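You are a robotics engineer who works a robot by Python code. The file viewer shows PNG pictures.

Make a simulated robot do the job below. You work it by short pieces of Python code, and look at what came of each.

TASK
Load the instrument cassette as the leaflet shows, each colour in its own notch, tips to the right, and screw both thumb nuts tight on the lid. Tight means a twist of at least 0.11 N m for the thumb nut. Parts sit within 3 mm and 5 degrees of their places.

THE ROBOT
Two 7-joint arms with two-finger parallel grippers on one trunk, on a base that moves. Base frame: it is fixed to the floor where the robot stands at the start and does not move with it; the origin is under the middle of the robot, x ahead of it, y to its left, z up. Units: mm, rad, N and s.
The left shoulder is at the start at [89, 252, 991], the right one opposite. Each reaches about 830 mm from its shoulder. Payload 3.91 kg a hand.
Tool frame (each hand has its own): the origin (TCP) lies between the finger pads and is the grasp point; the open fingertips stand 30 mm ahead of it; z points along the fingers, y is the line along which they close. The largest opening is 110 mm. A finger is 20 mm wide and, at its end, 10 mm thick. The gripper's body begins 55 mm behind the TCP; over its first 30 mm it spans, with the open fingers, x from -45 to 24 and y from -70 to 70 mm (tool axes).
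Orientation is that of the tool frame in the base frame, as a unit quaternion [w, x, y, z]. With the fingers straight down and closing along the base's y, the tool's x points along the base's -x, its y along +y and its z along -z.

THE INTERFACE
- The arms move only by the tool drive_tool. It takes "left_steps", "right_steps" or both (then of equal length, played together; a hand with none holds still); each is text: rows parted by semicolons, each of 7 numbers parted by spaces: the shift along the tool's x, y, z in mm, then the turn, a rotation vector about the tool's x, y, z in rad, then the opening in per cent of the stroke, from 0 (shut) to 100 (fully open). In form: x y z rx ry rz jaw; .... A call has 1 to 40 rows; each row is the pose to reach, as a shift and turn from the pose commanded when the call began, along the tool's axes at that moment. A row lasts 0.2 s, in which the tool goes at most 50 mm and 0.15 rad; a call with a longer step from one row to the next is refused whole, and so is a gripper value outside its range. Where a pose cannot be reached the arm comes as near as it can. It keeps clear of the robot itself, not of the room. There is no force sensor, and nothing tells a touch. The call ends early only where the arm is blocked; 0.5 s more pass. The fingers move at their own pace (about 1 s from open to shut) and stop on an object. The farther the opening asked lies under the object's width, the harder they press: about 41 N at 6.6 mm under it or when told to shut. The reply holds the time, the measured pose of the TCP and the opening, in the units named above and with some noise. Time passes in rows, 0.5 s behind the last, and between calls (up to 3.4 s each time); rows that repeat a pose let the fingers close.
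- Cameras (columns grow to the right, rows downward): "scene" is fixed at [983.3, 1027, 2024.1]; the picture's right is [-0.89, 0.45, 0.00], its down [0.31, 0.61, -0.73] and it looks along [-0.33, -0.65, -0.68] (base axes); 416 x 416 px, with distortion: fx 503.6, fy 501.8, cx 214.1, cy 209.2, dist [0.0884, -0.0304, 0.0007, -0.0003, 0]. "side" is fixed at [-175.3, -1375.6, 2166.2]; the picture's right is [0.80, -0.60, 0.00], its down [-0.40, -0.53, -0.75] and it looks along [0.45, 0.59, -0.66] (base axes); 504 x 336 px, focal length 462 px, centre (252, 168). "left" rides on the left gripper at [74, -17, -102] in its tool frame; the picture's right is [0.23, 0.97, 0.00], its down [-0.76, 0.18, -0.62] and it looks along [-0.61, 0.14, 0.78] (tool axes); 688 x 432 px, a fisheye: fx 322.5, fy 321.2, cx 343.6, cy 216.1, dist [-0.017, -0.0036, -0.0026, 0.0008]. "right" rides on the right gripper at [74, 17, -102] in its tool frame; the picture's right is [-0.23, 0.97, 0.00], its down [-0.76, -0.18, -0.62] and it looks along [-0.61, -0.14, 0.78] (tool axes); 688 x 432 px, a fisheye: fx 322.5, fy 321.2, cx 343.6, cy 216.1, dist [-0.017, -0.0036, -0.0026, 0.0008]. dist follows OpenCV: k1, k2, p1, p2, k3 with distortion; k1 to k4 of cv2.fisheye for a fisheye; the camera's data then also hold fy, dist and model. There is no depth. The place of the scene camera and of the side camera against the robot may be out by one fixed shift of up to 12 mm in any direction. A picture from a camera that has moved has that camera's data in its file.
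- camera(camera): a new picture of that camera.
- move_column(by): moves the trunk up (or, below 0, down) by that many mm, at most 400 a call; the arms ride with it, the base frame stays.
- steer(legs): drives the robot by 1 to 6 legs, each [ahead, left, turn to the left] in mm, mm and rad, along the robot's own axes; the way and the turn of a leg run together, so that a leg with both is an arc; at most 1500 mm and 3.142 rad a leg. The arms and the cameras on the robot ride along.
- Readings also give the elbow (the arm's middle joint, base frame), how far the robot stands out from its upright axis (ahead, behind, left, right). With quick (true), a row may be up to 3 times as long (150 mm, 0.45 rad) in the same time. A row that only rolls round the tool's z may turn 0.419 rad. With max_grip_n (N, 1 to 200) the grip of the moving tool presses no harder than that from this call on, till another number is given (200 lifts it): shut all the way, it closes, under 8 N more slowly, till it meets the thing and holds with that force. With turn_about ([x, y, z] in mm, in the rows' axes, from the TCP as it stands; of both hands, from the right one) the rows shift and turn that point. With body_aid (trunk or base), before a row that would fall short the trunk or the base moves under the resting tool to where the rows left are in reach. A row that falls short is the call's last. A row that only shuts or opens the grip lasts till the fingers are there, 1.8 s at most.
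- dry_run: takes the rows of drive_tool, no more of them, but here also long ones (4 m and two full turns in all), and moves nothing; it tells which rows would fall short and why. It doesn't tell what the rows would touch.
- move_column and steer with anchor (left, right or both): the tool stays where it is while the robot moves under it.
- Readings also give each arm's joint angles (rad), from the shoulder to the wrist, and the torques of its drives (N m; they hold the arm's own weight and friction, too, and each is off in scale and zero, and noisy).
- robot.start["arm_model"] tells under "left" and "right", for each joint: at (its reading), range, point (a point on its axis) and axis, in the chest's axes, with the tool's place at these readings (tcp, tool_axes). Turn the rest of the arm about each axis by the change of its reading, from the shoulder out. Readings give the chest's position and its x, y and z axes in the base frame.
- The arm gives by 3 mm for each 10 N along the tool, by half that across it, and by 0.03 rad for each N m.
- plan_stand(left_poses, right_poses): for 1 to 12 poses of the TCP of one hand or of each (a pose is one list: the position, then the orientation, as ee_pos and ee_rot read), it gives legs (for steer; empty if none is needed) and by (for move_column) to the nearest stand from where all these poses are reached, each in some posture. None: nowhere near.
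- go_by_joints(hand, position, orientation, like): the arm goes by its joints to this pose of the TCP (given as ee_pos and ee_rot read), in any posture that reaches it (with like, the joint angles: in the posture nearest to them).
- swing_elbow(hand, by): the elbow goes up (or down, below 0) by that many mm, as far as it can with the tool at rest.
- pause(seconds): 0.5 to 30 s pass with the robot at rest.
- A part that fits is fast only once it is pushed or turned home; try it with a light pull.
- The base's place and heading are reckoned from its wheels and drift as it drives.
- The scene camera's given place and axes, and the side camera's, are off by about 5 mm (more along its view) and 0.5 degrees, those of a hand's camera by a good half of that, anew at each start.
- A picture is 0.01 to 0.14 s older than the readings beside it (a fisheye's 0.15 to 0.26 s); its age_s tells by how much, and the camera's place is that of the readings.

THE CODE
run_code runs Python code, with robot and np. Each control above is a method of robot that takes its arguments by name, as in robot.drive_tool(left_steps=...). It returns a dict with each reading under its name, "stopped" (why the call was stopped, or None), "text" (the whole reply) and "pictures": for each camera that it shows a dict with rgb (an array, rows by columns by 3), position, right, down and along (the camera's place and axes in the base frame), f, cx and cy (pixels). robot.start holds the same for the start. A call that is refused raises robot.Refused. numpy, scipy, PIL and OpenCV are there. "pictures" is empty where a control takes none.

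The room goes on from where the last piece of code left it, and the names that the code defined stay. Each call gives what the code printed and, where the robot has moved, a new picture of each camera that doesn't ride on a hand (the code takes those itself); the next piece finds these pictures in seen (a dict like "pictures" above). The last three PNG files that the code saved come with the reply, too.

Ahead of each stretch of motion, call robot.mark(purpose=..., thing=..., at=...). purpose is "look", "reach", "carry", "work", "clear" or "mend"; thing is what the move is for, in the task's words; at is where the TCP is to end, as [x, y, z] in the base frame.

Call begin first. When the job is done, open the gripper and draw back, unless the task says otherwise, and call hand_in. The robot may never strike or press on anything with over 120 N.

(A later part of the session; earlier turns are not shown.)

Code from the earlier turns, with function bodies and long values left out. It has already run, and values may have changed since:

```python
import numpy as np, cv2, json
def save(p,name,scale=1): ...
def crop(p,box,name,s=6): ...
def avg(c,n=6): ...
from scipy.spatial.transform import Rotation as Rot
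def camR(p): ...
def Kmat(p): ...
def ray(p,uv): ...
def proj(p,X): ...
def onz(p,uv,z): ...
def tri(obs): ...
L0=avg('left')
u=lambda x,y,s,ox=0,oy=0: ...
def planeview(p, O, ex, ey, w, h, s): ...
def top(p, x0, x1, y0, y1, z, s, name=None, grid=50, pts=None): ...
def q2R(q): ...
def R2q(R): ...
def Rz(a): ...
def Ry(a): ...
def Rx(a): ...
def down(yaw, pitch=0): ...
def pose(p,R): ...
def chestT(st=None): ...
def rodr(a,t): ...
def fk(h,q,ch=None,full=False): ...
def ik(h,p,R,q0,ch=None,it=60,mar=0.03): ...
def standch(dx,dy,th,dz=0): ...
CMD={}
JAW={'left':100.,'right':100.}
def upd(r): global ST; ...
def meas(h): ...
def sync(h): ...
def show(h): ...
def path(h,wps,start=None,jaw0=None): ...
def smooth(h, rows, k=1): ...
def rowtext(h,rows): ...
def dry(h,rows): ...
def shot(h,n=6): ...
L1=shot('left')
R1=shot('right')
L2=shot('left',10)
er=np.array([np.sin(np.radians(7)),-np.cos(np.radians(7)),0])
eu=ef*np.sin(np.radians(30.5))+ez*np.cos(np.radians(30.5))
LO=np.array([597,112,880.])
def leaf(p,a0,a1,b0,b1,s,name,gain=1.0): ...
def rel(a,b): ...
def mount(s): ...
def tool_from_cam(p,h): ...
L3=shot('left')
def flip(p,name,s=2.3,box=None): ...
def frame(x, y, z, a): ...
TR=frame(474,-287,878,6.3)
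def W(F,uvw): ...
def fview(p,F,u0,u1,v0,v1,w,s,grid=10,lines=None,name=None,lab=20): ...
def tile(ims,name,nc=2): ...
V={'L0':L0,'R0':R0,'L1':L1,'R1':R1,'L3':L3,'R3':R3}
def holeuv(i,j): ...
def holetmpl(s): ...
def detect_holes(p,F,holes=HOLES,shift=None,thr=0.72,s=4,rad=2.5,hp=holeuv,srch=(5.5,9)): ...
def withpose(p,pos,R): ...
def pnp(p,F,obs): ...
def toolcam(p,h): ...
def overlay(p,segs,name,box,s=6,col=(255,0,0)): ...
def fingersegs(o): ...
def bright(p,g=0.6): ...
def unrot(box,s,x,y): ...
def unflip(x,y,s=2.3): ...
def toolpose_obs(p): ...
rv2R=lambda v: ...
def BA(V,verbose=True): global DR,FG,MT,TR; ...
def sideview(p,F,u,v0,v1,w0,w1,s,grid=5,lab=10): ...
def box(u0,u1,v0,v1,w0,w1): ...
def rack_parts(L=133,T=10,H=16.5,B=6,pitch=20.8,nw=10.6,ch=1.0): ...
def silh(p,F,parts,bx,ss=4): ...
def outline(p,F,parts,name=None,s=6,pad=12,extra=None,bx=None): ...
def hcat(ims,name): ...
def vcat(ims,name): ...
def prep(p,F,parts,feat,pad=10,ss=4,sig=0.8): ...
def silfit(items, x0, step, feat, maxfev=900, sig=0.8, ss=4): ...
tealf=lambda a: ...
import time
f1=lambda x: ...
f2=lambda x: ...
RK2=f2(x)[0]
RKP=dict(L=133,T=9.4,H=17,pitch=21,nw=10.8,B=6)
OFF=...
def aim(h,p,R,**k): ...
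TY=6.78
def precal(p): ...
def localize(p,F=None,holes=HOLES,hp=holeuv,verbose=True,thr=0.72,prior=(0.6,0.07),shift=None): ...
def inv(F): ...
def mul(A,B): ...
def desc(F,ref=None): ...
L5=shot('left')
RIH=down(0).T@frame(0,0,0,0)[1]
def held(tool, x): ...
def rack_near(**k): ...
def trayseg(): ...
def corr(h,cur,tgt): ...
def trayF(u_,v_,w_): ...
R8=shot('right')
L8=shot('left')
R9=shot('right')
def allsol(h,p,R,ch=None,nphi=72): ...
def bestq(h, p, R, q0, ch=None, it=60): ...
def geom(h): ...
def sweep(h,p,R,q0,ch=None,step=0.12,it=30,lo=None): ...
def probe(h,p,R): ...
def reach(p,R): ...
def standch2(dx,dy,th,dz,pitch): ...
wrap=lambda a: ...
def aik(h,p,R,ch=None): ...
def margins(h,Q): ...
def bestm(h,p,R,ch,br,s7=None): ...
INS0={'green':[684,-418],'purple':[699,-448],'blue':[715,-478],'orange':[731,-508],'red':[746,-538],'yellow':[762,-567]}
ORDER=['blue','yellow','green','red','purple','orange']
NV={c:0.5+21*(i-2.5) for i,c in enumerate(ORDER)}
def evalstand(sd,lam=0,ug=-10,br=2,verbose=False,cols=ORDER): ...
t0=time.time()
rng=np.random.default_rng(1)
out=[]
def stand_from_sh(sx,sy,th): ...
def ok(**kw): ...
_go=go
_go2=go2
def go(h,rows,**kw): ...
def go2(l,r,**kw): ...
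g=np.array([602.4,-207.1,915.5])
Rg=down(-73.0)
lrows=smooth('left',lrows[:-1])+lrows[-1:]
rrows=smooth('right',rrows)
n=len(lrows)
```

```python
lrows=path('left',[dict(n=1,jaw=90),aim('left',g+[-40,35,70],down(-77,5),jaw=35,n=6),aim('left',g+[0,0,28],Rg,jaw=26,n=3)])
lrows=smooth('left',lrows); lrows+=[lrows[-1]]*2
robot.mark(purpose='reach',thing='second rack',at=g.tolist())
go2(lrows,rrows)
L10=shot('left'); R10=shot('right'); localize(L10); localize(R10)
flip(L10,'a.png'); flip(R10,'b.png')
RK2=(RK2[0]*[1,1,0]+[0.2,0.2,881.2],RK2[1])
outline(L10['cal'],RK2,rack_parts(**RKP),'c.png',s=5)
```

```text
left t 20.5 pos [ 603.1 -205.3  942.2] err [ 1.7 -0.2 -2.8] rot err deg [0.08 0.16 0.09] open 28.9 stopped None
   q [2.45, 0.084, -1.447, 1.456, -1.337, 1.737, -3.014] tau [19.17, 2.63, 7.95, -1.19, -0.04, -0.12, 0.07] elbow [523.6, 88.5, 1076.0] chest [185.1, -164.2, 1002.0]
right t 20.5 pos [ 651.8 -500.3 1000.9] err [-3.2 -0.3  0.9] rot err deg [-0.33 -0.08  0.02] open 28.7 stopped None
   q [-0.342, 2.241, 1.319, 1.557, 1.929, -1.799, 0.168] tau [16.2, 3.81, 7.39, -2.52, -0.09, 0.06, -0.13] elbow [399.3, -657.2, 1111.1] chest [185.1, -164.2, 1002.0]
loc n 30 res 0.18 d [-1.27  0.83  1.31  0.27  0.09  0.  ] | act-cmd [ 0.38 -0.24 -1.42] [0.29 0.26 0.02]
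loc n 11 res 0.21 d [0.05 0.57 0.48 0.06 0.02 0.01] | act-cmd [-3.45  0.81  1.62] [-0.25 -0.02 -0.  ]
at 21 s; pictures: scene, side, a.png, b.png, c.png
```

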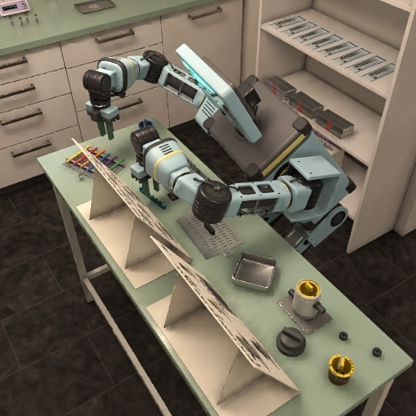

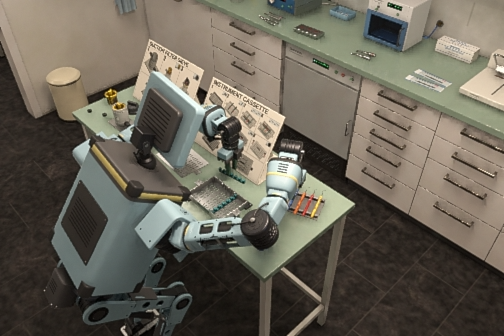

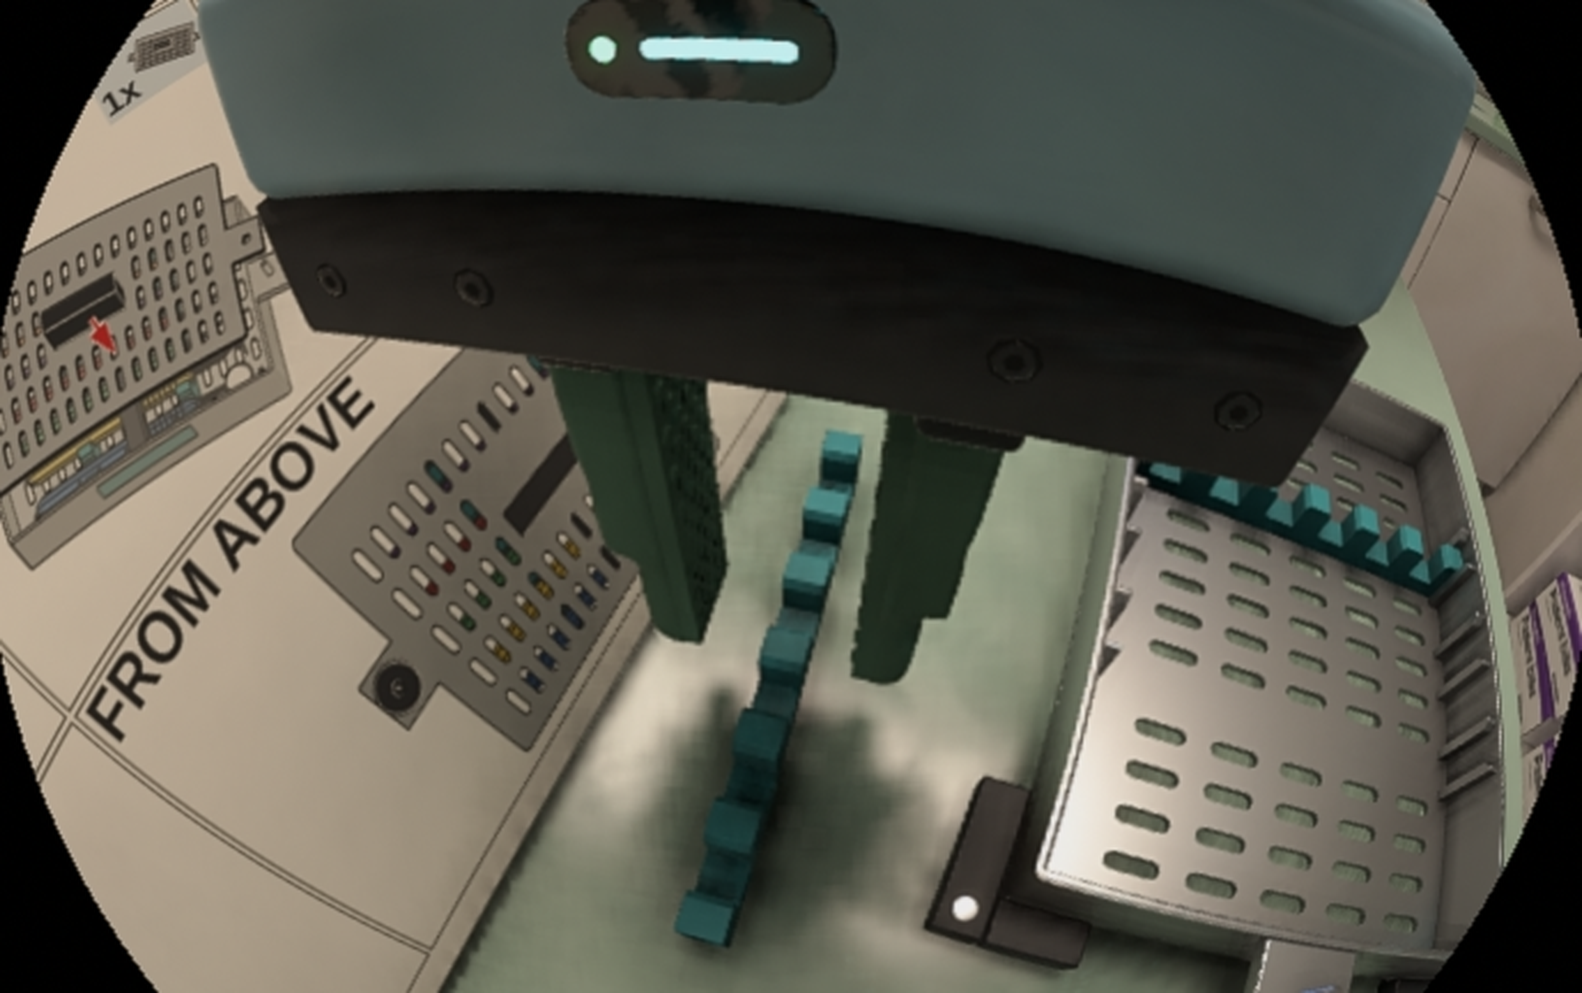

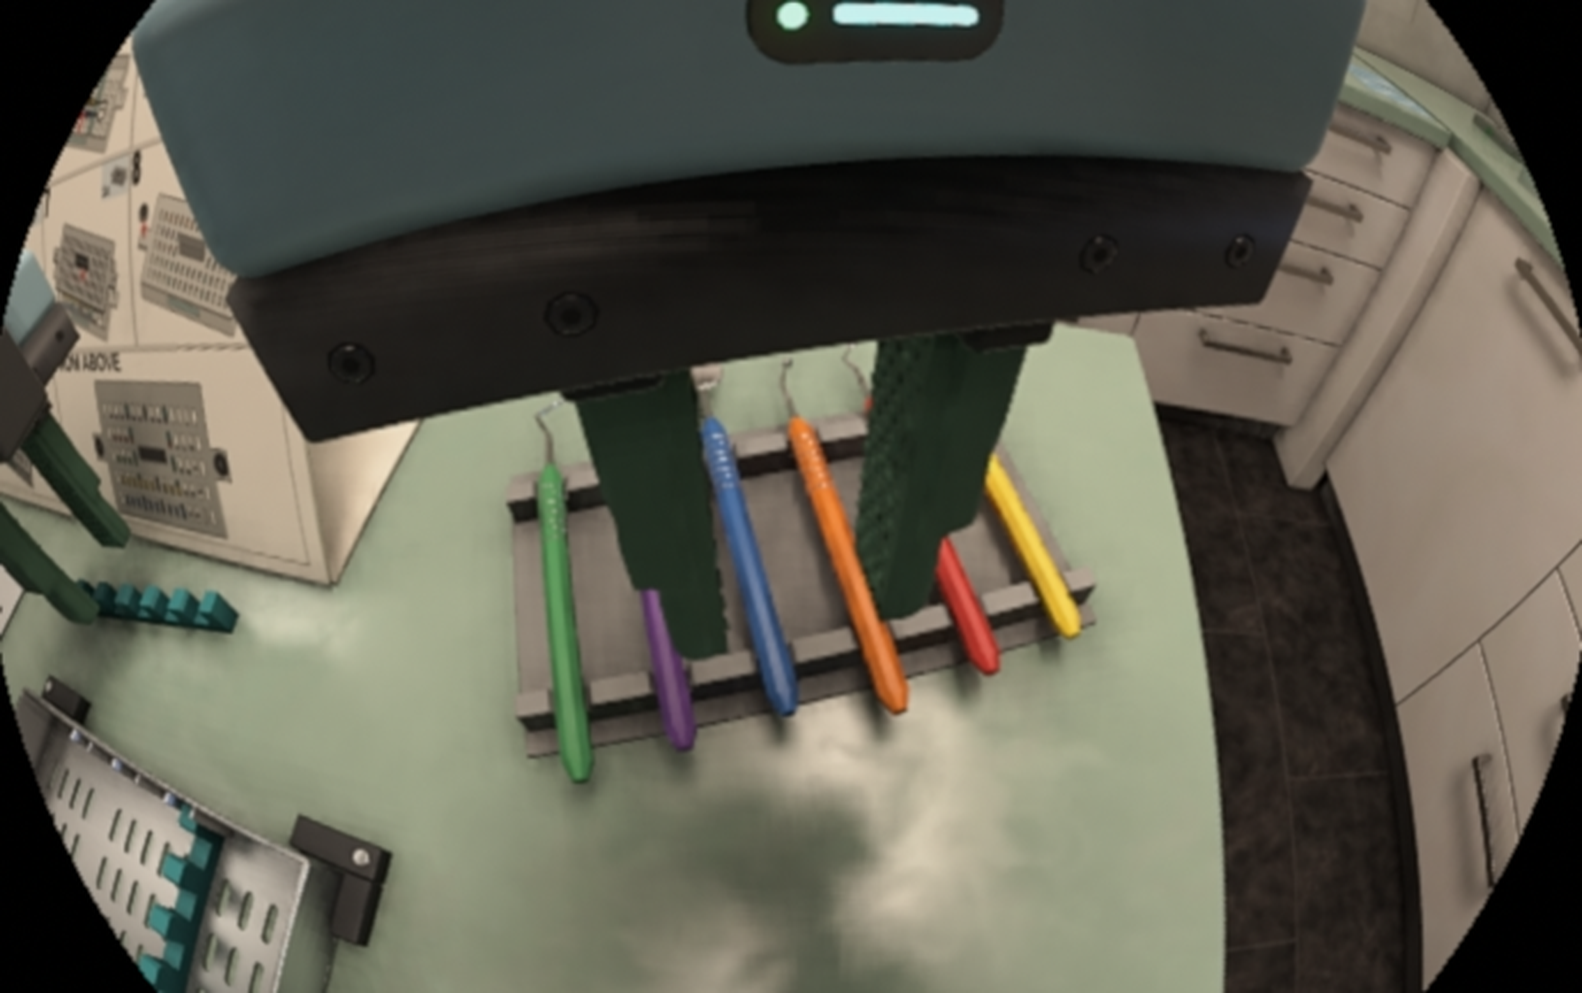

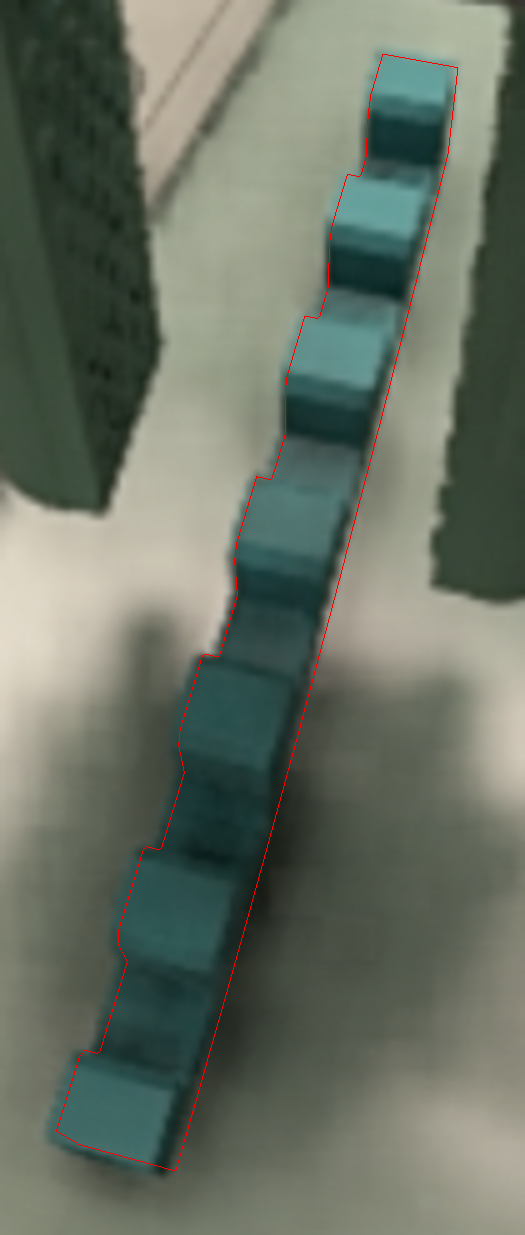

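```python
V['L10']=L10
OFF['left']=(L10['tool'][0]-CMD['left'][0],Rot.from_matrix(L10['tool'][1]@CMD['left'][1].T).as_rotvec())
g=np.array([603.2,-206.6,915.7])
rows=path('left',[aim('left',g,Rg,v=12),dict(n=1),dict(jaw=0,n=1)])
go('left',rows)
L11=shot('left'); localize(L11)
IH=mul(inv(L11['tool']),(RK2[0]+[0.6,0.3,0],RK2[1])); print(IH)
IH2=[IH[0][0],0,IH[0][2],0,0]
T1=mul(trayF(-35.8,0.5,30.5),inv((np.array(IH2[:3]),RIH))); print(T1[0])
OFF['left']=(np.array([0.8,-1.0,-1.3]),np.radians([0.15,0.1,0.05]))
robot.mark(purpose='carry',thing='second rack',at=[float(v) for v in T1[0]-[0,0,28]])
p0=CMD['left'][0]
rows=path('left',[dict(p=p0+[-2,0,22],n=1),dict(p=p0+[-14,-3,50],n=1),aim('left',T1[0]+[10,4,20],down(0),n=10),aim('left',T1[0]+[0,0,6],T1[1],n=2),aim('left',T1[0],T1[1],n=1)])
rows=smooth('left',rows); rows+=[rows[-1]]*2
go('left',rows)
L12=shot('left'); R12=shot('right'); localize(L12); localize(R12)
Fh=held(L12['tool'],IH2); print(desc(Fh,TR))
flip(L12,'b.png')
a=outline(L12['cal'],Fh,rack_parts(**RKP),s=7,extra=trayseg(),bx=[310,5,420,200])
b=outline(R12['cal'],Fh,rack_parts(**RKP),s=7,extra=trayseg())
hcat([a,b],'a.png')
```

```text
left t 22.1 pos [ 603.1 -206.3  914.8] err [ 0.28  0.06 -2.32] rot err deg [-0.05 -0.2  -0.05] open 9.2 stopped None
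   q [2.409, 0.093, -1.473, 1.494, -1.381, 1.691, -2.997] tau [18.93, 2.23, 8.82, -1.17, 0.05, -0.03, 0.04] elbow [528.4, 89.2, 1059.5] chest [185.2, -164.3, 1002.0]
loc n 29 res 0.21 d [-0.11  0.31  1.79  0.06 -0.01 -0.02] | act-cmd [ 0.45 -0.32 -1.03] [ 0.01 -0.13 -0.03]
(array([ 0.16, -0.36, 34.89]), array([[ 0.01, -1.  , -0.01],
       [-1.  , -0.01,  0.01],
       [-0.01,  0.01, -1.  ]]))
[ 472.67 -253.14  946.8 ]
left t 25.6 pos [ 472.  -254.4  946.6] err [ 0.13 -2.26 -1.5 ] rot err deg [ 0.16 -0.01 -0.17] open 9.1 stopped None
   q [2.632, -0.017, -1.513, 1.737, -1.141, 1.546, -1.271] tau [15.29, 4.61, 8.67, -3.43, 0.03, 0.07, -0.06] elbow [503.5, 52.9, 1132.7] chest [185.3, -164.6, 1003.1]
loc n 46 res 0.24 d [-1.02  0.63  0.69 -0.05  0.06  0.12] | act-cmd [-0.11 -1.37 -0.57] [0.08 0.09 0.01]
loc n 4 res 0.32 d [-0.09  0.06  0.49  0.04  0.02 -0.01] | act-cmd [-3.25 -0.    1.62] [-0.14  0.02 -0.16]
pos [-35.5   -0.45  31.23] rot [ 0.   -0.07 -0.04]
at 26 s; pictures: scene, side, b.png, a.png
```

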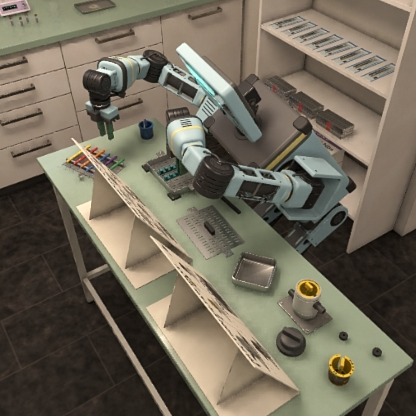

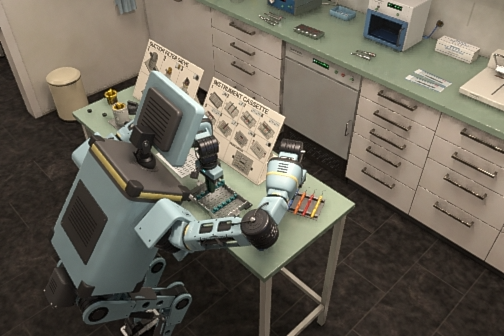

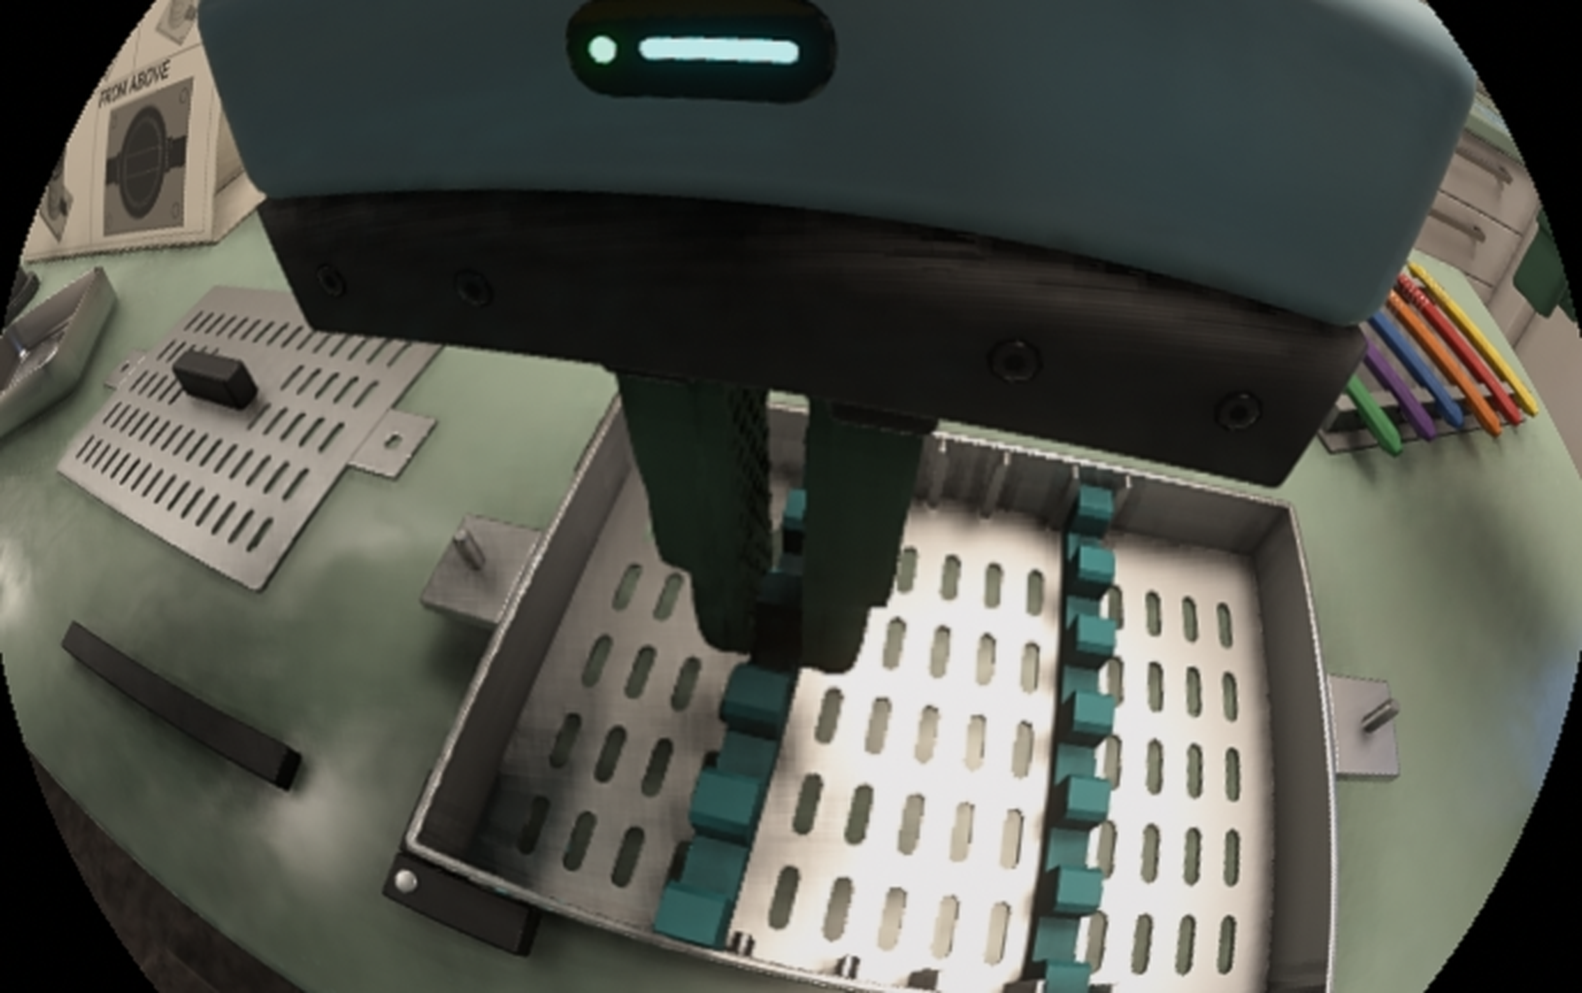

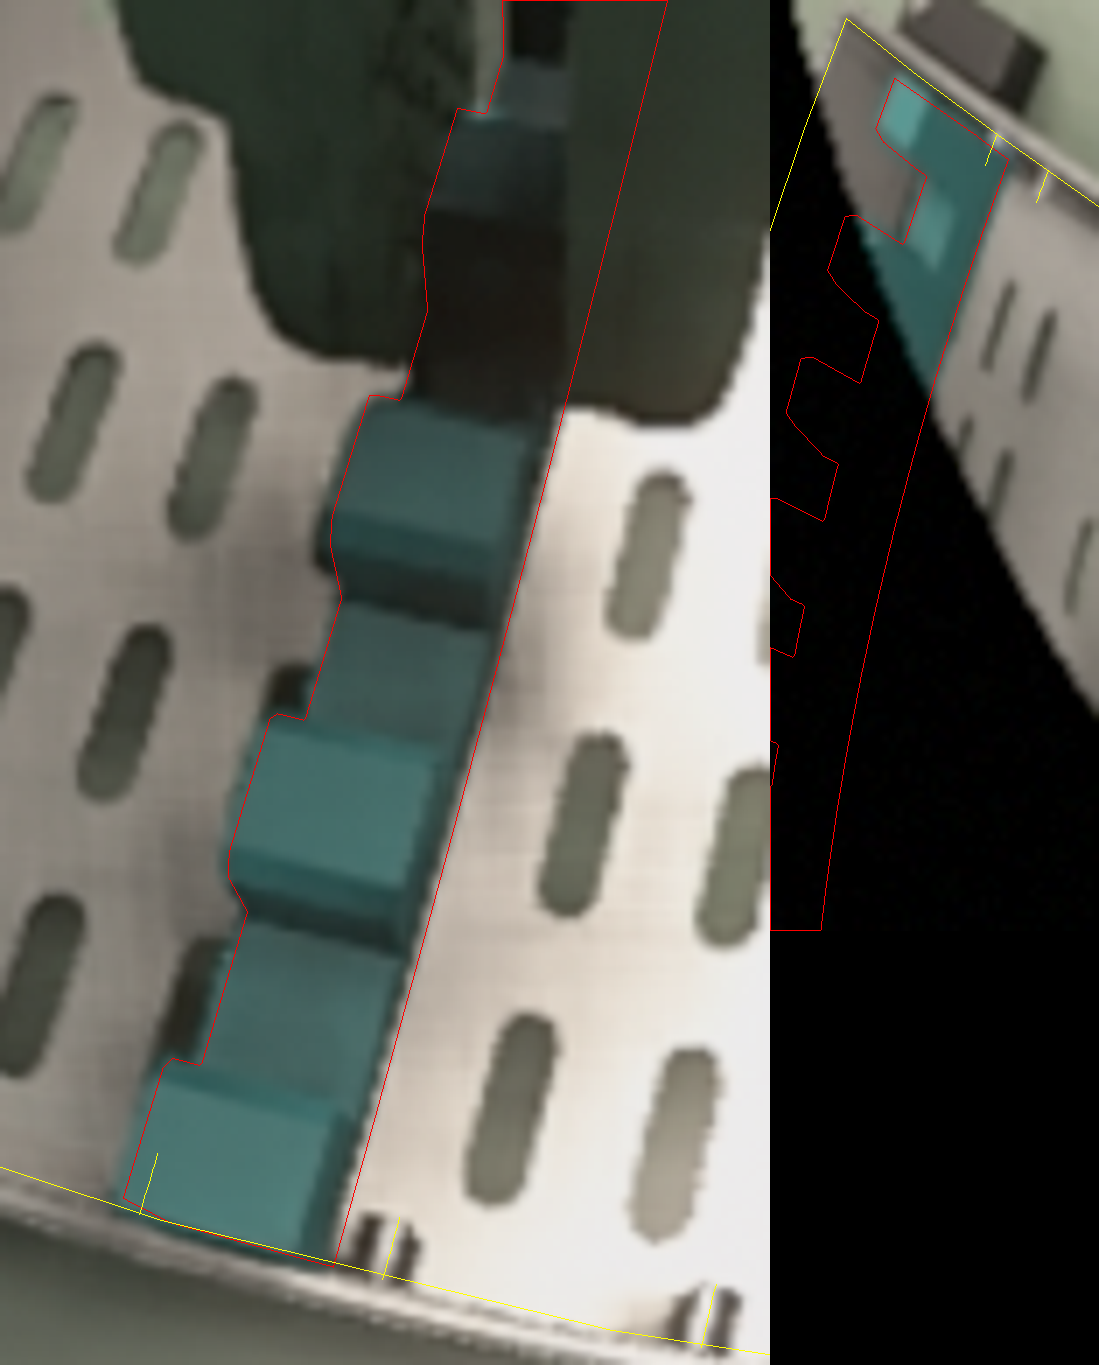

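```python
V['L12']=L12
IH2[1]=0.35
Fh=held(L12['tool'],IH2)
c1=corr('left',Fh,trayF(-35.8,0.6,29)); c2=corr('left',Fh,trayF(-35.8,0.6,20.5))
go('left',path('left',[dict(p=c1[0],R=c1[1],n=2),dict(p=c2[0],R=c2[1],n=3,hold=1)]))
L13=shot('left'); localize(L13); Fh=held(L13['tool'],IH2); print(desc(Fh,TR))
outline(L13['cal'],Fh,rack_parts(**RKP),'a.png',s=7,extra=trayseg(),bx=[330,5,420,110])
```

```text
left t 26.9 pos [ 473.1 -254.5  934.7] err [ 0.17 -2.39 -2.67] rot err deg [ 0.09 -0.02 -0.21] open 9.1 stopped None
   q [2.615, -0.016, -1.531, 1.751, -1.162, 1.529, -1.265] tau [14.97, 3.83, 8.12, -3.5, -0.03, -0.02, -0.06] elbow [503.7, 52.5, 1127.3] chest [185.3, -164.6, 1003.1]
loc n 44 res 0.28 d [-0.11  0.93  2.67 -0.1   0.04  0.13] | act-cmd [ 0.35 -0.59  0.1 ] [-0.01 -0.01 -0.08]
pos [-36.45   1.21  21.17] rot [ 0.09 -0.11 -0.09]
at 27 s; pictures: scene, side, a.png
```

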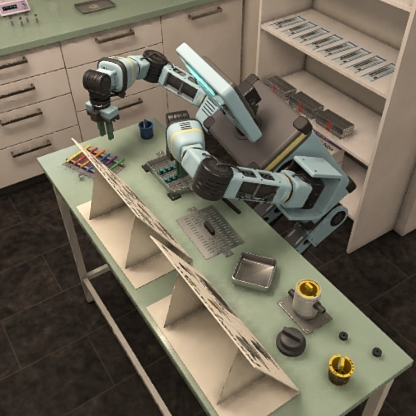

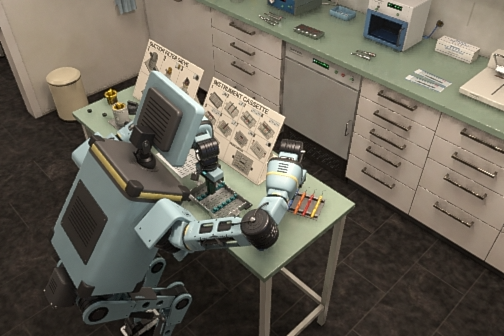

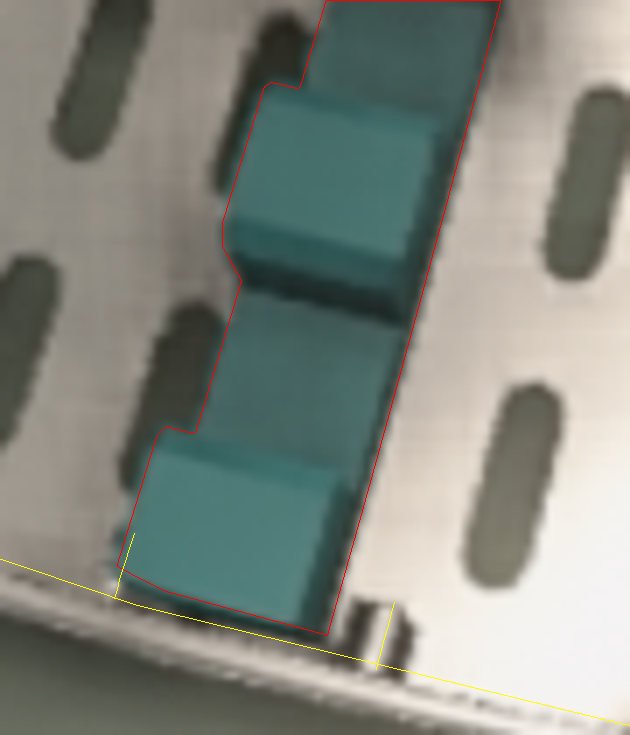

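```python
p0,R0_=CMD['left']; pz=p0+TR[1]@np.array([0.5,-0.6,0]); pz[2]=881.4+2+34.9+0.8-2.2
go('left',path('left',[dict(p=pz,v=6,hold=2)]))
L14=shot('left'); localize(L14); Fh=held(L14['tool'],IH2); print(desc(Fh,TR))
a=outline(L14['cal'],Fh,rack_parts(**RKP),s=6,extra=trayseg(),bx=[310,5,420,200])
b=outline(L14['cal'],trayF(36.1,0.5,2),rack_parts(**RKP),s=5,extra=trayseg())
hcat([a,b],'a.png')
```

```text
left t 28.2 pos [ 473.  -254.5  917.3] err [ 0.61 -1.82  0.4 ] rot err deg [ 0.22 -0.25 -0.1 ] open 9.1 stopped None
   q [2.588, -0.023, -1.557, 1.77, -1.196, 1.504, -1.248] tau [14.21, 2.36, 7.38, -2.55, 0.03, -0.52, 0.05] elbow [507.9, 52.7, 1119.5] chest [185.1, -164.3, 1003.2]
loc n 43 res 0.21 d [-0.79  1.61  0.84 -0.09  0.02  0.24] | act-cmd [ 0.22 -0.66  1.39] [ 0.09 -0.21  0.11]
pos [-35.95   0.6    1.99] rot [ 0.3  -0.02  0.1 ]
at 28 s; pictures: scene, side, a.png
```

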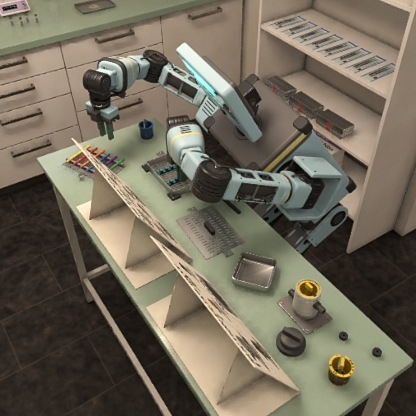

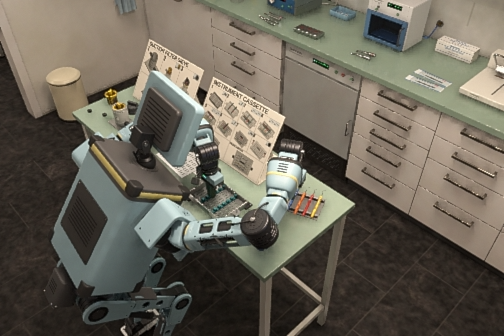

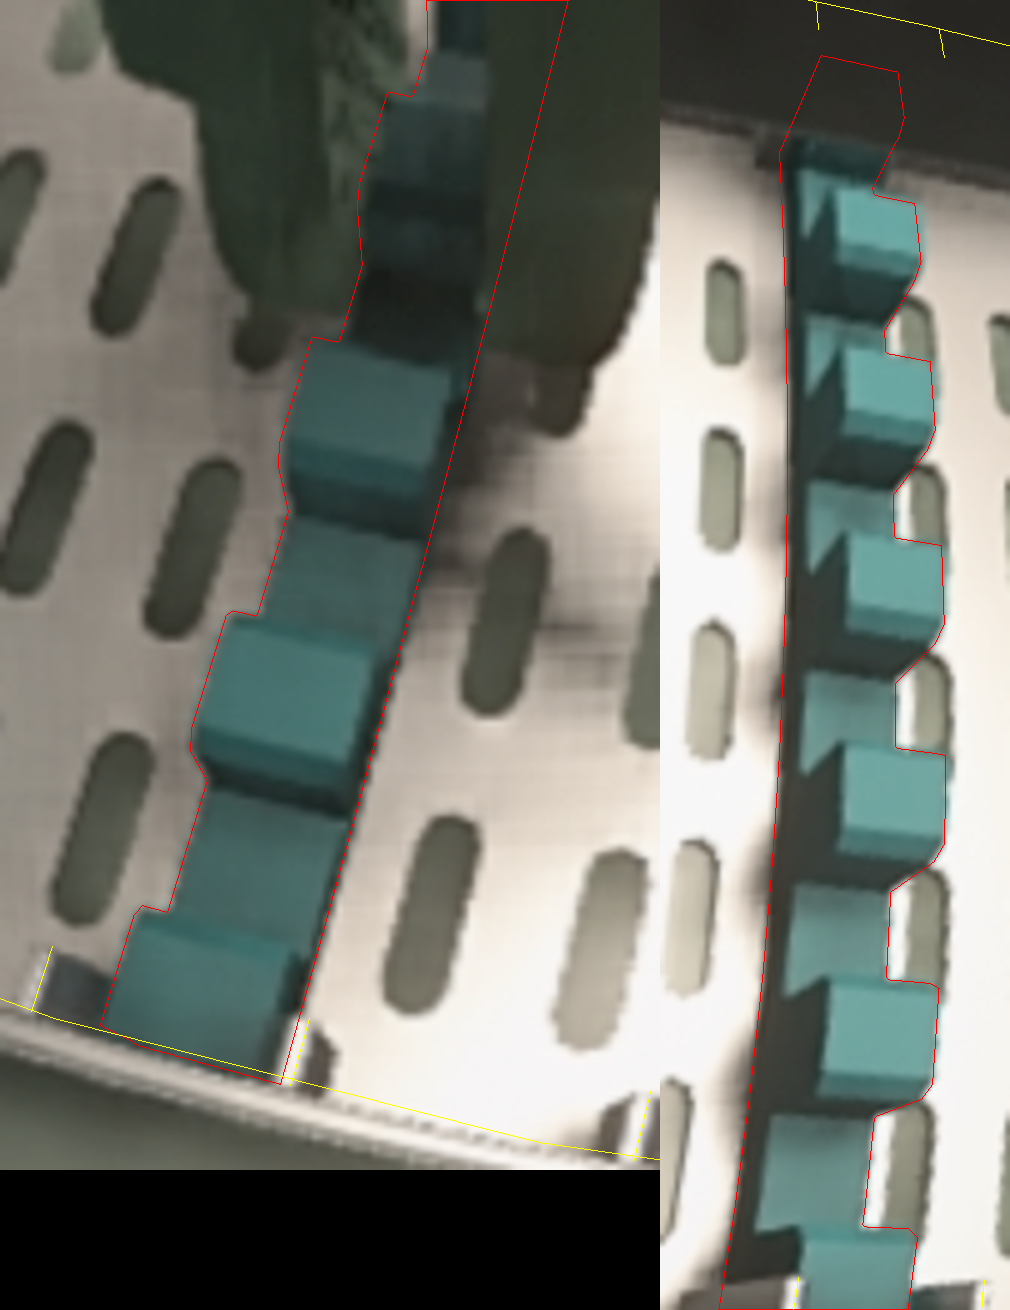

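```python
V['L14']=L14; V['R8']=R8; V['L11']=L11
del V['R5']   # taken while the arm still moved
s=BA(V)
for p in(R9,R10,R12,L5,L8): localize(p)
SF=frame(722,-493,881.2,28)
ims=[fview(p['cal'],SF,-110,110,-85,110,20,3.6,grid=10) for p in(R10,R9,L1,R1,L0,L12)]
tile(ims,'a.png',2)
```

```text
left mount [-2.75 -0.58 -0.82  0.02 -0.11 -0.18] [0.26 0.17 0.6  0.04 0.05 0.06]
right mount [ 0.33  1.42  0.91  0.15  0.32 -0.03] [0.28 0.19 0.61 0.05 0.06 0.07]
tray [ 476.39 -289.11  880.81] 6.693549535616866 [0.28 0.28 0.62 0.06] {'pu': np.float64(12.008839737870465), 'pv': np.float64(22.991932050356066), 'v0': -5.0, 'w': 2.0}
drift [-1.86  0.85  0.22] finger [-0.47  0.81 -0.28] screws [-0.74  0.62 -9.2  -2.88] cost 363.7718223250781 1230
L0 [-0.35 -0.23  0.18 -0.02  0.1  -0.07] 
R0 [ 0.33  0.24 -0.09 -0.03 -0.    0.05] 
L1 [ 0.63 -1.31 -0.64 -0.03 -0.04 -0.05] (array([ 1.21, -2.1 , -1.52]), array([-0.05, -0.02, -0.05]))
R1 [ 0.7  -0.67 -0.09 -0.01  0.   -0.23] (array([ 0.19,  0.32, -1.07]), array([ 0.02,  0.  , -0.24]))
L3 [ 0.21  1.58 -0.3  -0.16 -0.05  0.04] (array([ 1.72, -1.1 , -1.24]), array([-0.05, -0.36,  0.13]))
R3 [-0.24  0.34 -0.31  0.03  0.1  -0.08] (array([ 1.69,  0.64, -2.77]), array([ 0.12,  0.34, -0.09]))
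R4 [-0.27 -0.66 -0.74  0.05 -0.02 -0.01] (array([ 0.76, -0.24, -0.47]), array([ 0.33, -0.01, -0.17]))
L5 [ 0.27 -0.08 -1.34 -0.2   0.01  0.04] (array([ 1.85, -3.04, -2.59]), array([0.06, 0.02, 0.15]))
L10 [-1.04  0.48  0.75  0.14  0.03 -0.02] (array([ 0.6 , -0.59, -1.98]), array([ 0.16,  0.2 , -0.  ]))
L12 [-0.69  0.31  0.2  -0.04  0.05  0.05] (array([ 0.21, -1.7 , -1.05]), array([ 0.1 ,  0.09, -0.05]))
L14 [-0.52  1.26  0.33 -0.07  0.    0.17] (array([ 0.49, -1.02,  0.89]), array([ 0.11, -0.22,  0.04]))
R8 [ 0.58 -0.85  0.79 -0.11 -0.03  0.07] (array([0.13, 0.75, 1.66]), array([-0.11,  0.  ,  0.06]))
L11 [ 0.17 -0.04  1.31 -0.   -0.04 -0.05] (array([ 0.72, -0.68, -1.51]), array([-0.05, -0.17, -0.06]))
loc n 33 res 0.34 d [ 0.43 -1.2   0.85  0.12 -0.06  0.13] | act-cmd [-65.89 -64.97  50.97] [  0.7    0.09 -49.96]
loc n 11 res 0.23 d [ 0.1   0.06  0.26  0.05  0.01 -0.  ] | act-cmd [-3.4  0.3  1.4] [-0.26 -0.02 -0.02]
loc n 4 res 0.33 d [-0.01 -0.15  0.17  0.02  0.   -0.  ] | act-cmd [-3.17 -0.2   1.31] [-0.16  0.01 -0.16]
loc n 51 res 0.22 d [ 0.28 -0.08 -1.34 -0.2   0.01  0.04] | act-cmd [ 1.86 -3.05 -2.59] [0.06 0.02 0.14]
loc n 29 res 0.26 d [-0.33  0.28 -0.23 -0.06  0.01  0.08] | act-cmd [ 1.1  -2.49 -1.52] [0.2  0.02 0.19]
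at 28 s; pictures: none, as the robot has not moved
```

View /workdir/runs/start0/a.png

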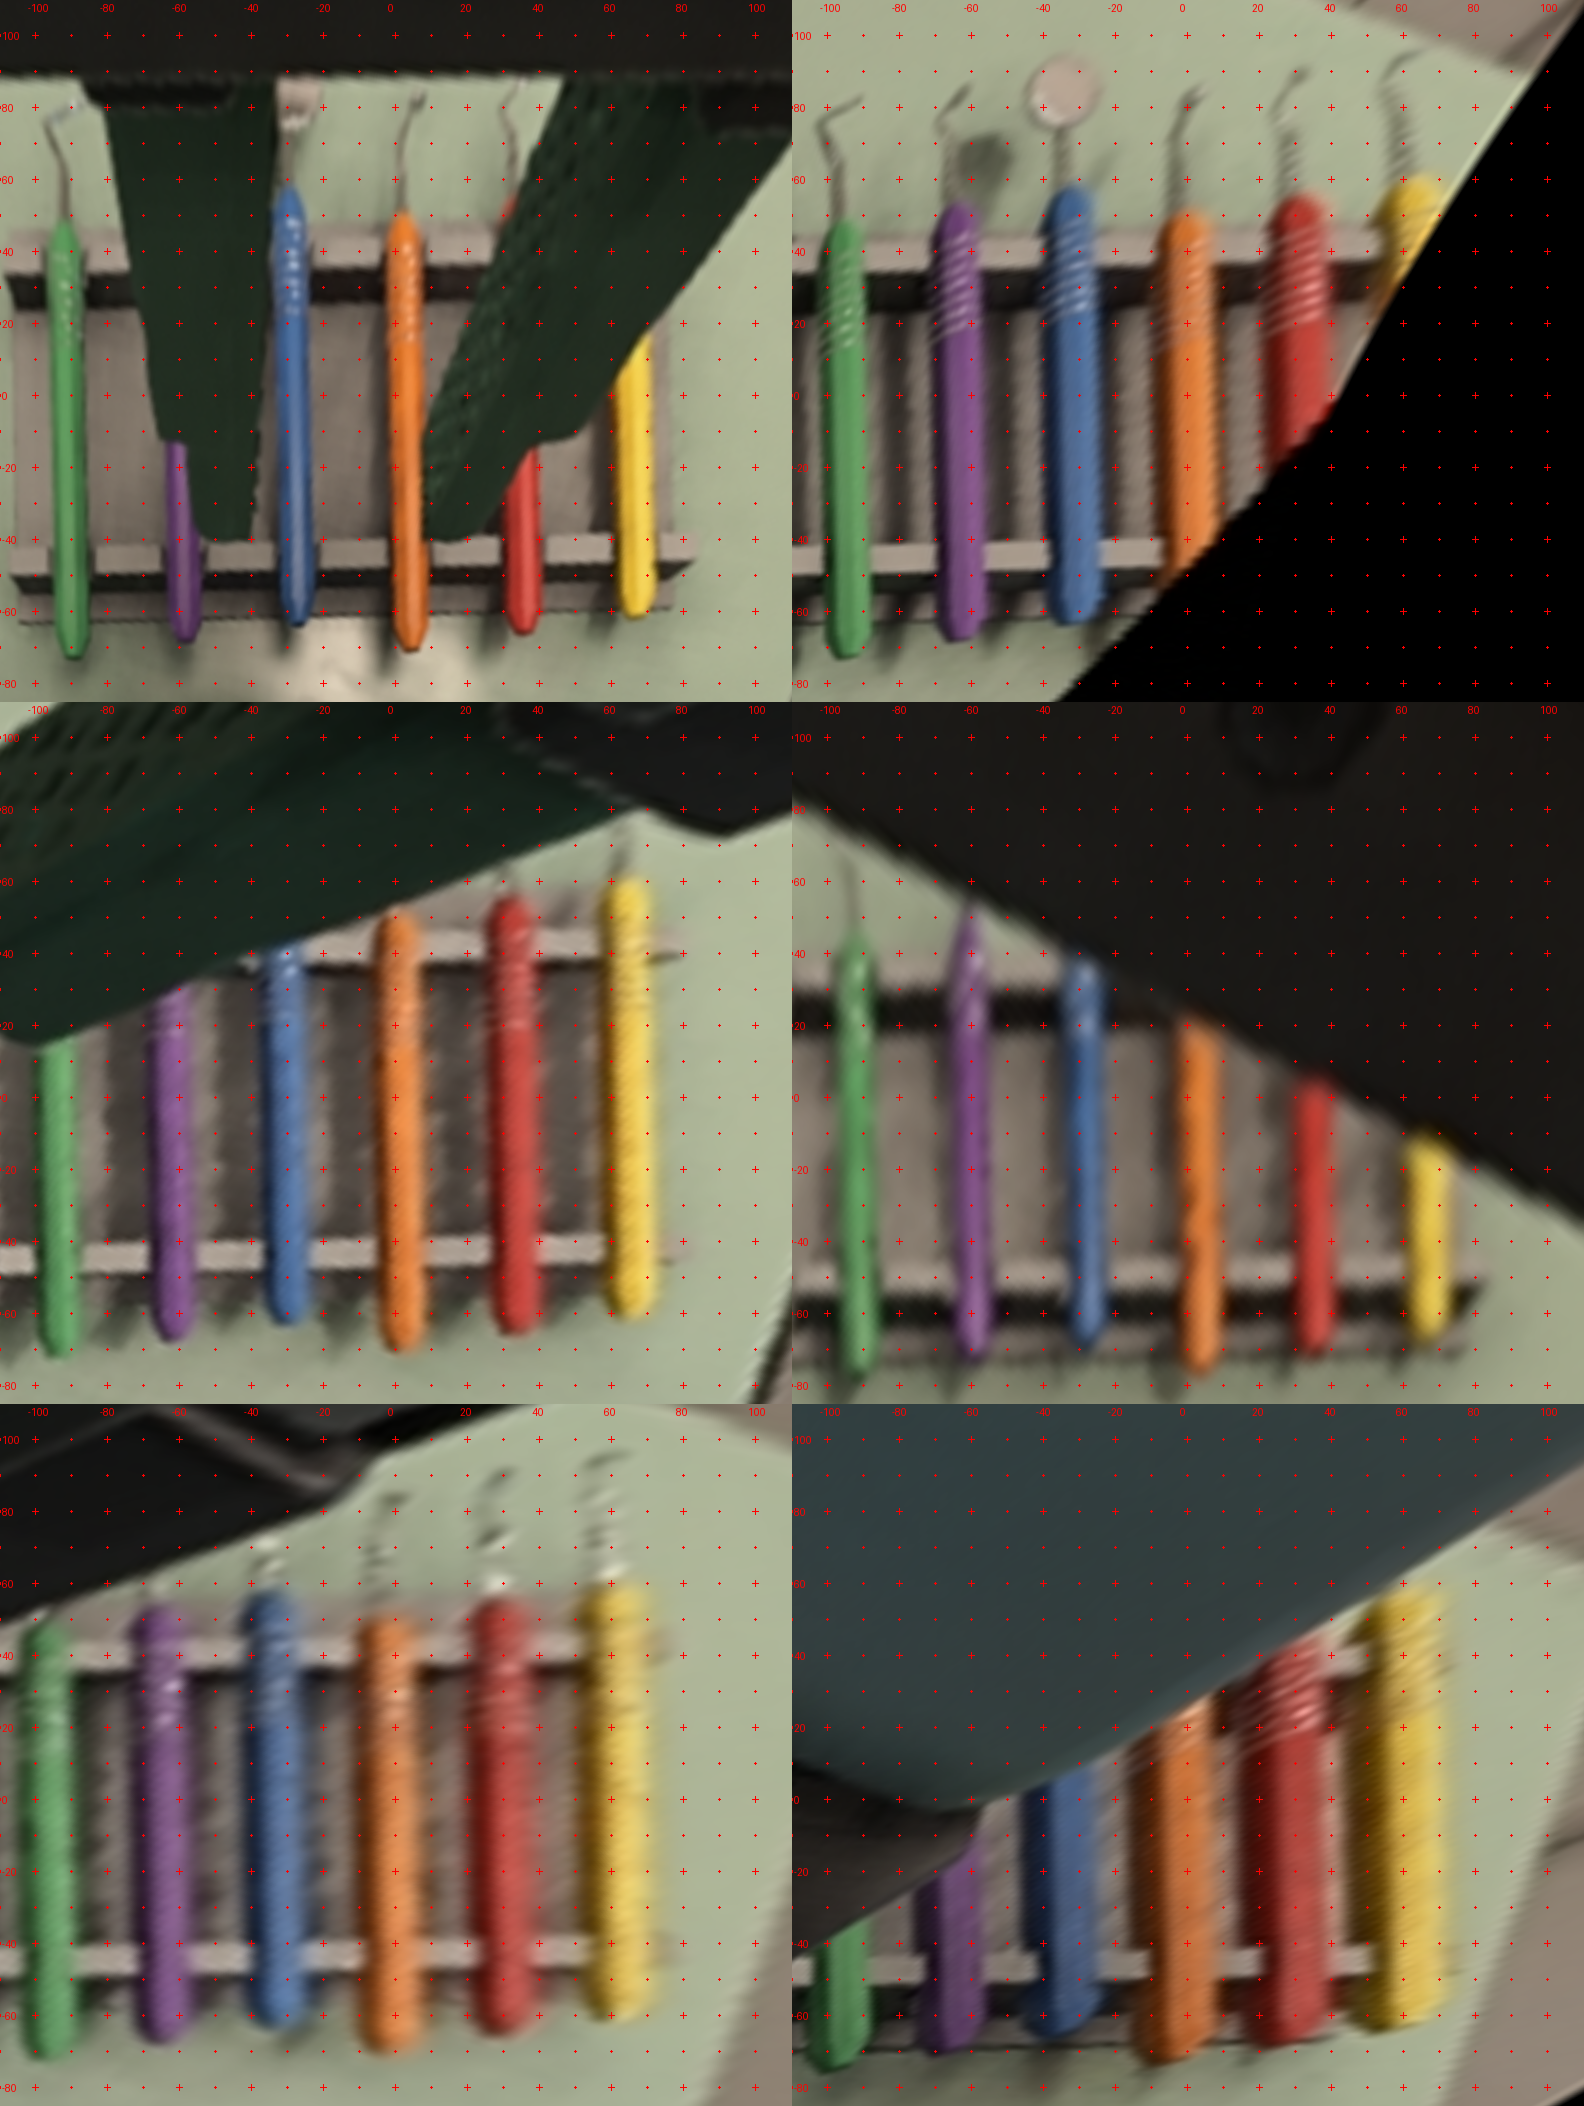

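```python
def ring(v,r,n=12): 
    a=np.arange(n)*2*np.pi/n+np.pi/n; return np.c_[r*np.cos(a),np.full(n,v),r*np.sin(a)]
def ins_parts(L=121,r=5,t0=6,t1=8,r0=2.8,r1=2.0):
    # origin at the butt, v toward the tip
    vs=[(0,r0),(t0,r)]+[(v,r) for v in np.linspace(t0,L-t1,9)[1:]]+[(L,r1)]
    return [np.r_[ring(*vs[i]),ring(*vs[i+1])] for i in range(len(vs)-1)]
COL={'green':(80,150,75),'purple':(115,65,120),'blue':(70,100,150),'orange':(225,120,50),'red':(190,65,55),'yellow':(235,200,70)}
def colfeat(c):
    ref=np.array(COL[c],float); ref=ref/ref.sum(); bg=np.array([150,145,125.]); bg/=bg.sum(); d=ref-bg; n=np.linalg.norm(d); d/=n
    def f(a):
        ch=a/(a.sum(-1,keepdims=True)+20); e=ch-bg*(a.sum(-1,keepdims=True)/(a.sum(-1,keepdims=True)+20)); al=e@d; pe=np.linalg.norm(e-al[...,None]*d,axis=-1)
        return (100*np.clip((al-1.0*pe)/n,0,0.7)).astype(np.float32)
    return f
B0={'green':(-89.7,-72),'purple':(-58,-67),'blue':(-27,-63),'orange':(4,-70.5),'red':(35.5,-65.5),'yellow':(67,-61)}
INS={}
for c in B0:
    b=W(SF,[*B0[c],17.5]); fn=lambda x:(frame(x[0],x[1],x[2],x[3]),ins_parts(L=x[4],r=x[5]))
    x=silfit([(p['cal'],fn) for p in(R10,R9,L1,R1,L0)],[*b,28.7,121,5],[.7,.7,.7,.4,.7,.3],colfeat(c),maxfev=200,sig=1.0)
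    INS[c]=x; print(c,x,mul(inv(SF),fn(x)[0])[0])
hcat([outline(R10['cal'],*fn(INS[c]),s=5) for c in INS],'a.png')
hcat([outline(R9['cal'],*fn(INS[c]),s=6) for c in INS if c!='yellow'],'b.png')
```

```text
green [ 616.36 -446.96  897.68   29.26  121.75    4.75] [-90.24 -71.66  16.48]
purple [ 635.91 -472.35  898.32   29.    120.87    4.97] [-58.65 -66.32  17.12]
blue [ 654.33 -498.3   898.66   29.19  120.91    4.93] [-27.08 -62.24  17.46]
orange [ 662.67 -529.62  899.21   29.15  121.99    5.35] [  4.48 -69.57  18.01]
red [ 682.   -555.57  898.45   28.98  121.53    5.26] [ 36.47 -64.69  17.25]
yellow [ 700.74 -581.74  898.04   29.09  122.19    5.42] [ 68.37 -60.43  16.84]
at 28 s; pictures: b.png
```

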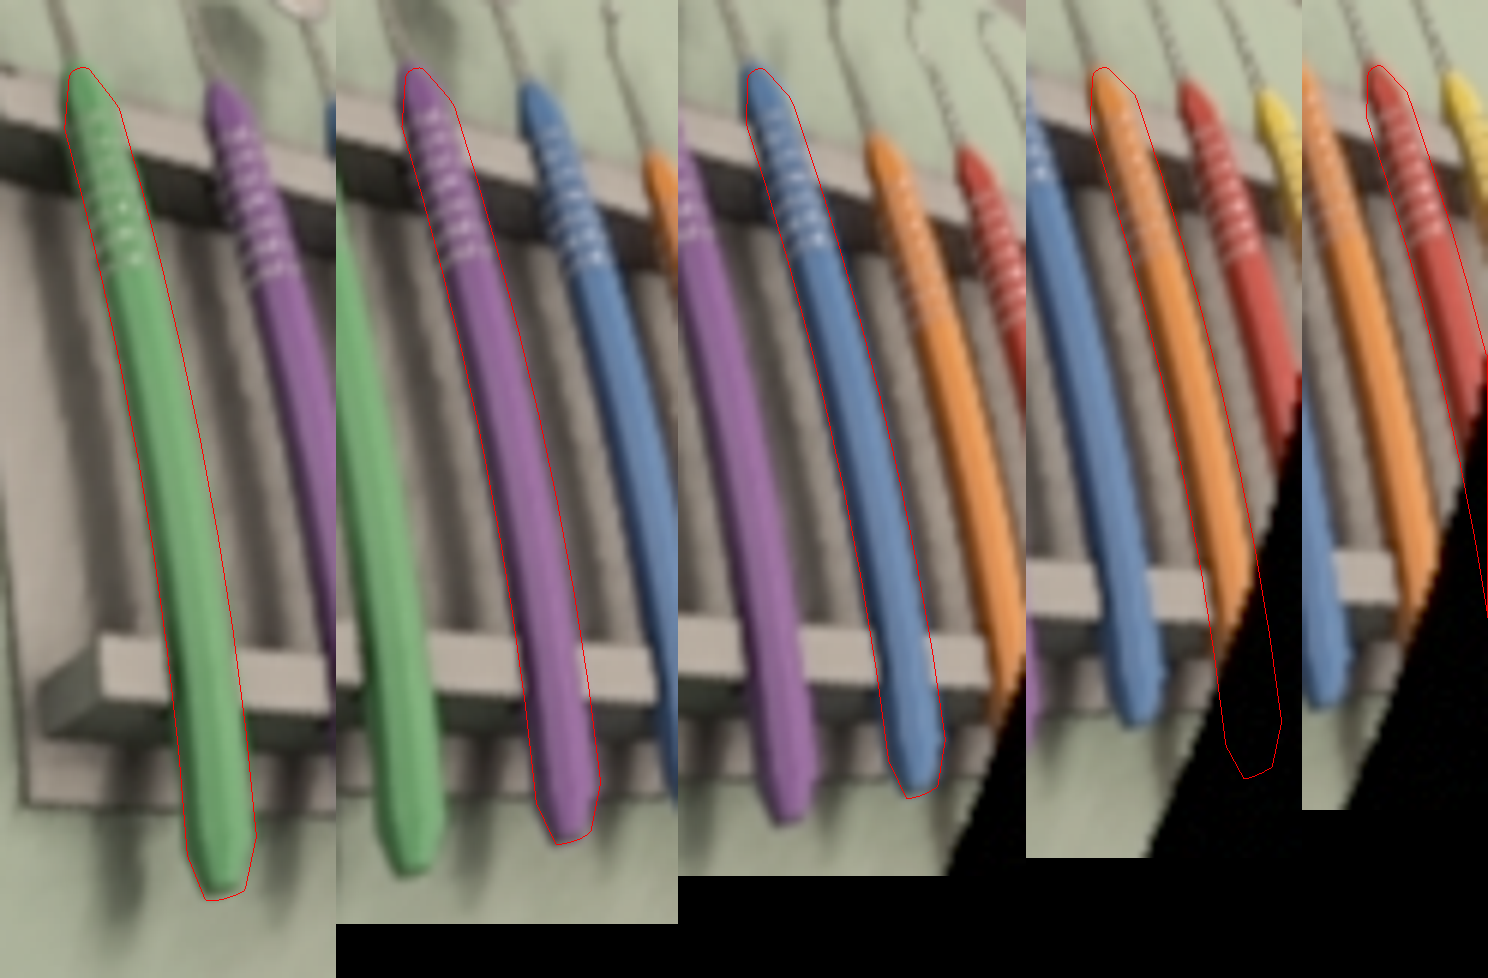

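```python
L2['cal']=precal(L2)
def wb(p,ref=None,gain=1.25):
    q=dict(p); a=p['rgb'].astype(float); a=np.clip(a/np.array(ref or [186,165,138.])*215,0,255).astype(np.uint8); q['rgb']=a; return q
LF=(LO,np.array([er,eu,np.cross(er,eu)]).T)
a=fview(wb(L11['cal']),LF,215,330,0,100,0,8,grid=0); b=fview(wb(L10['cal']),LF,215,330,0,190,0,6,grid=0)
hcat([a,b],'a.png')
a=fview(wb(L2['cal']),LF,120,220,105,175,0,9,grid=0); b=fview(wb(L3['cal']),LF,120,220,105,175,0,9,grid=0)
c=fview(wb(L2['cal']),LF,15,115,105,175,0,9,grid=0); d=fview(wb(L2['cal']),LF,320,420,190,260,0,9,grid=0)
tile([a,b,c,d],'b.png',2)
```

```text
at 28 s; pictures: a.png, b.png
```

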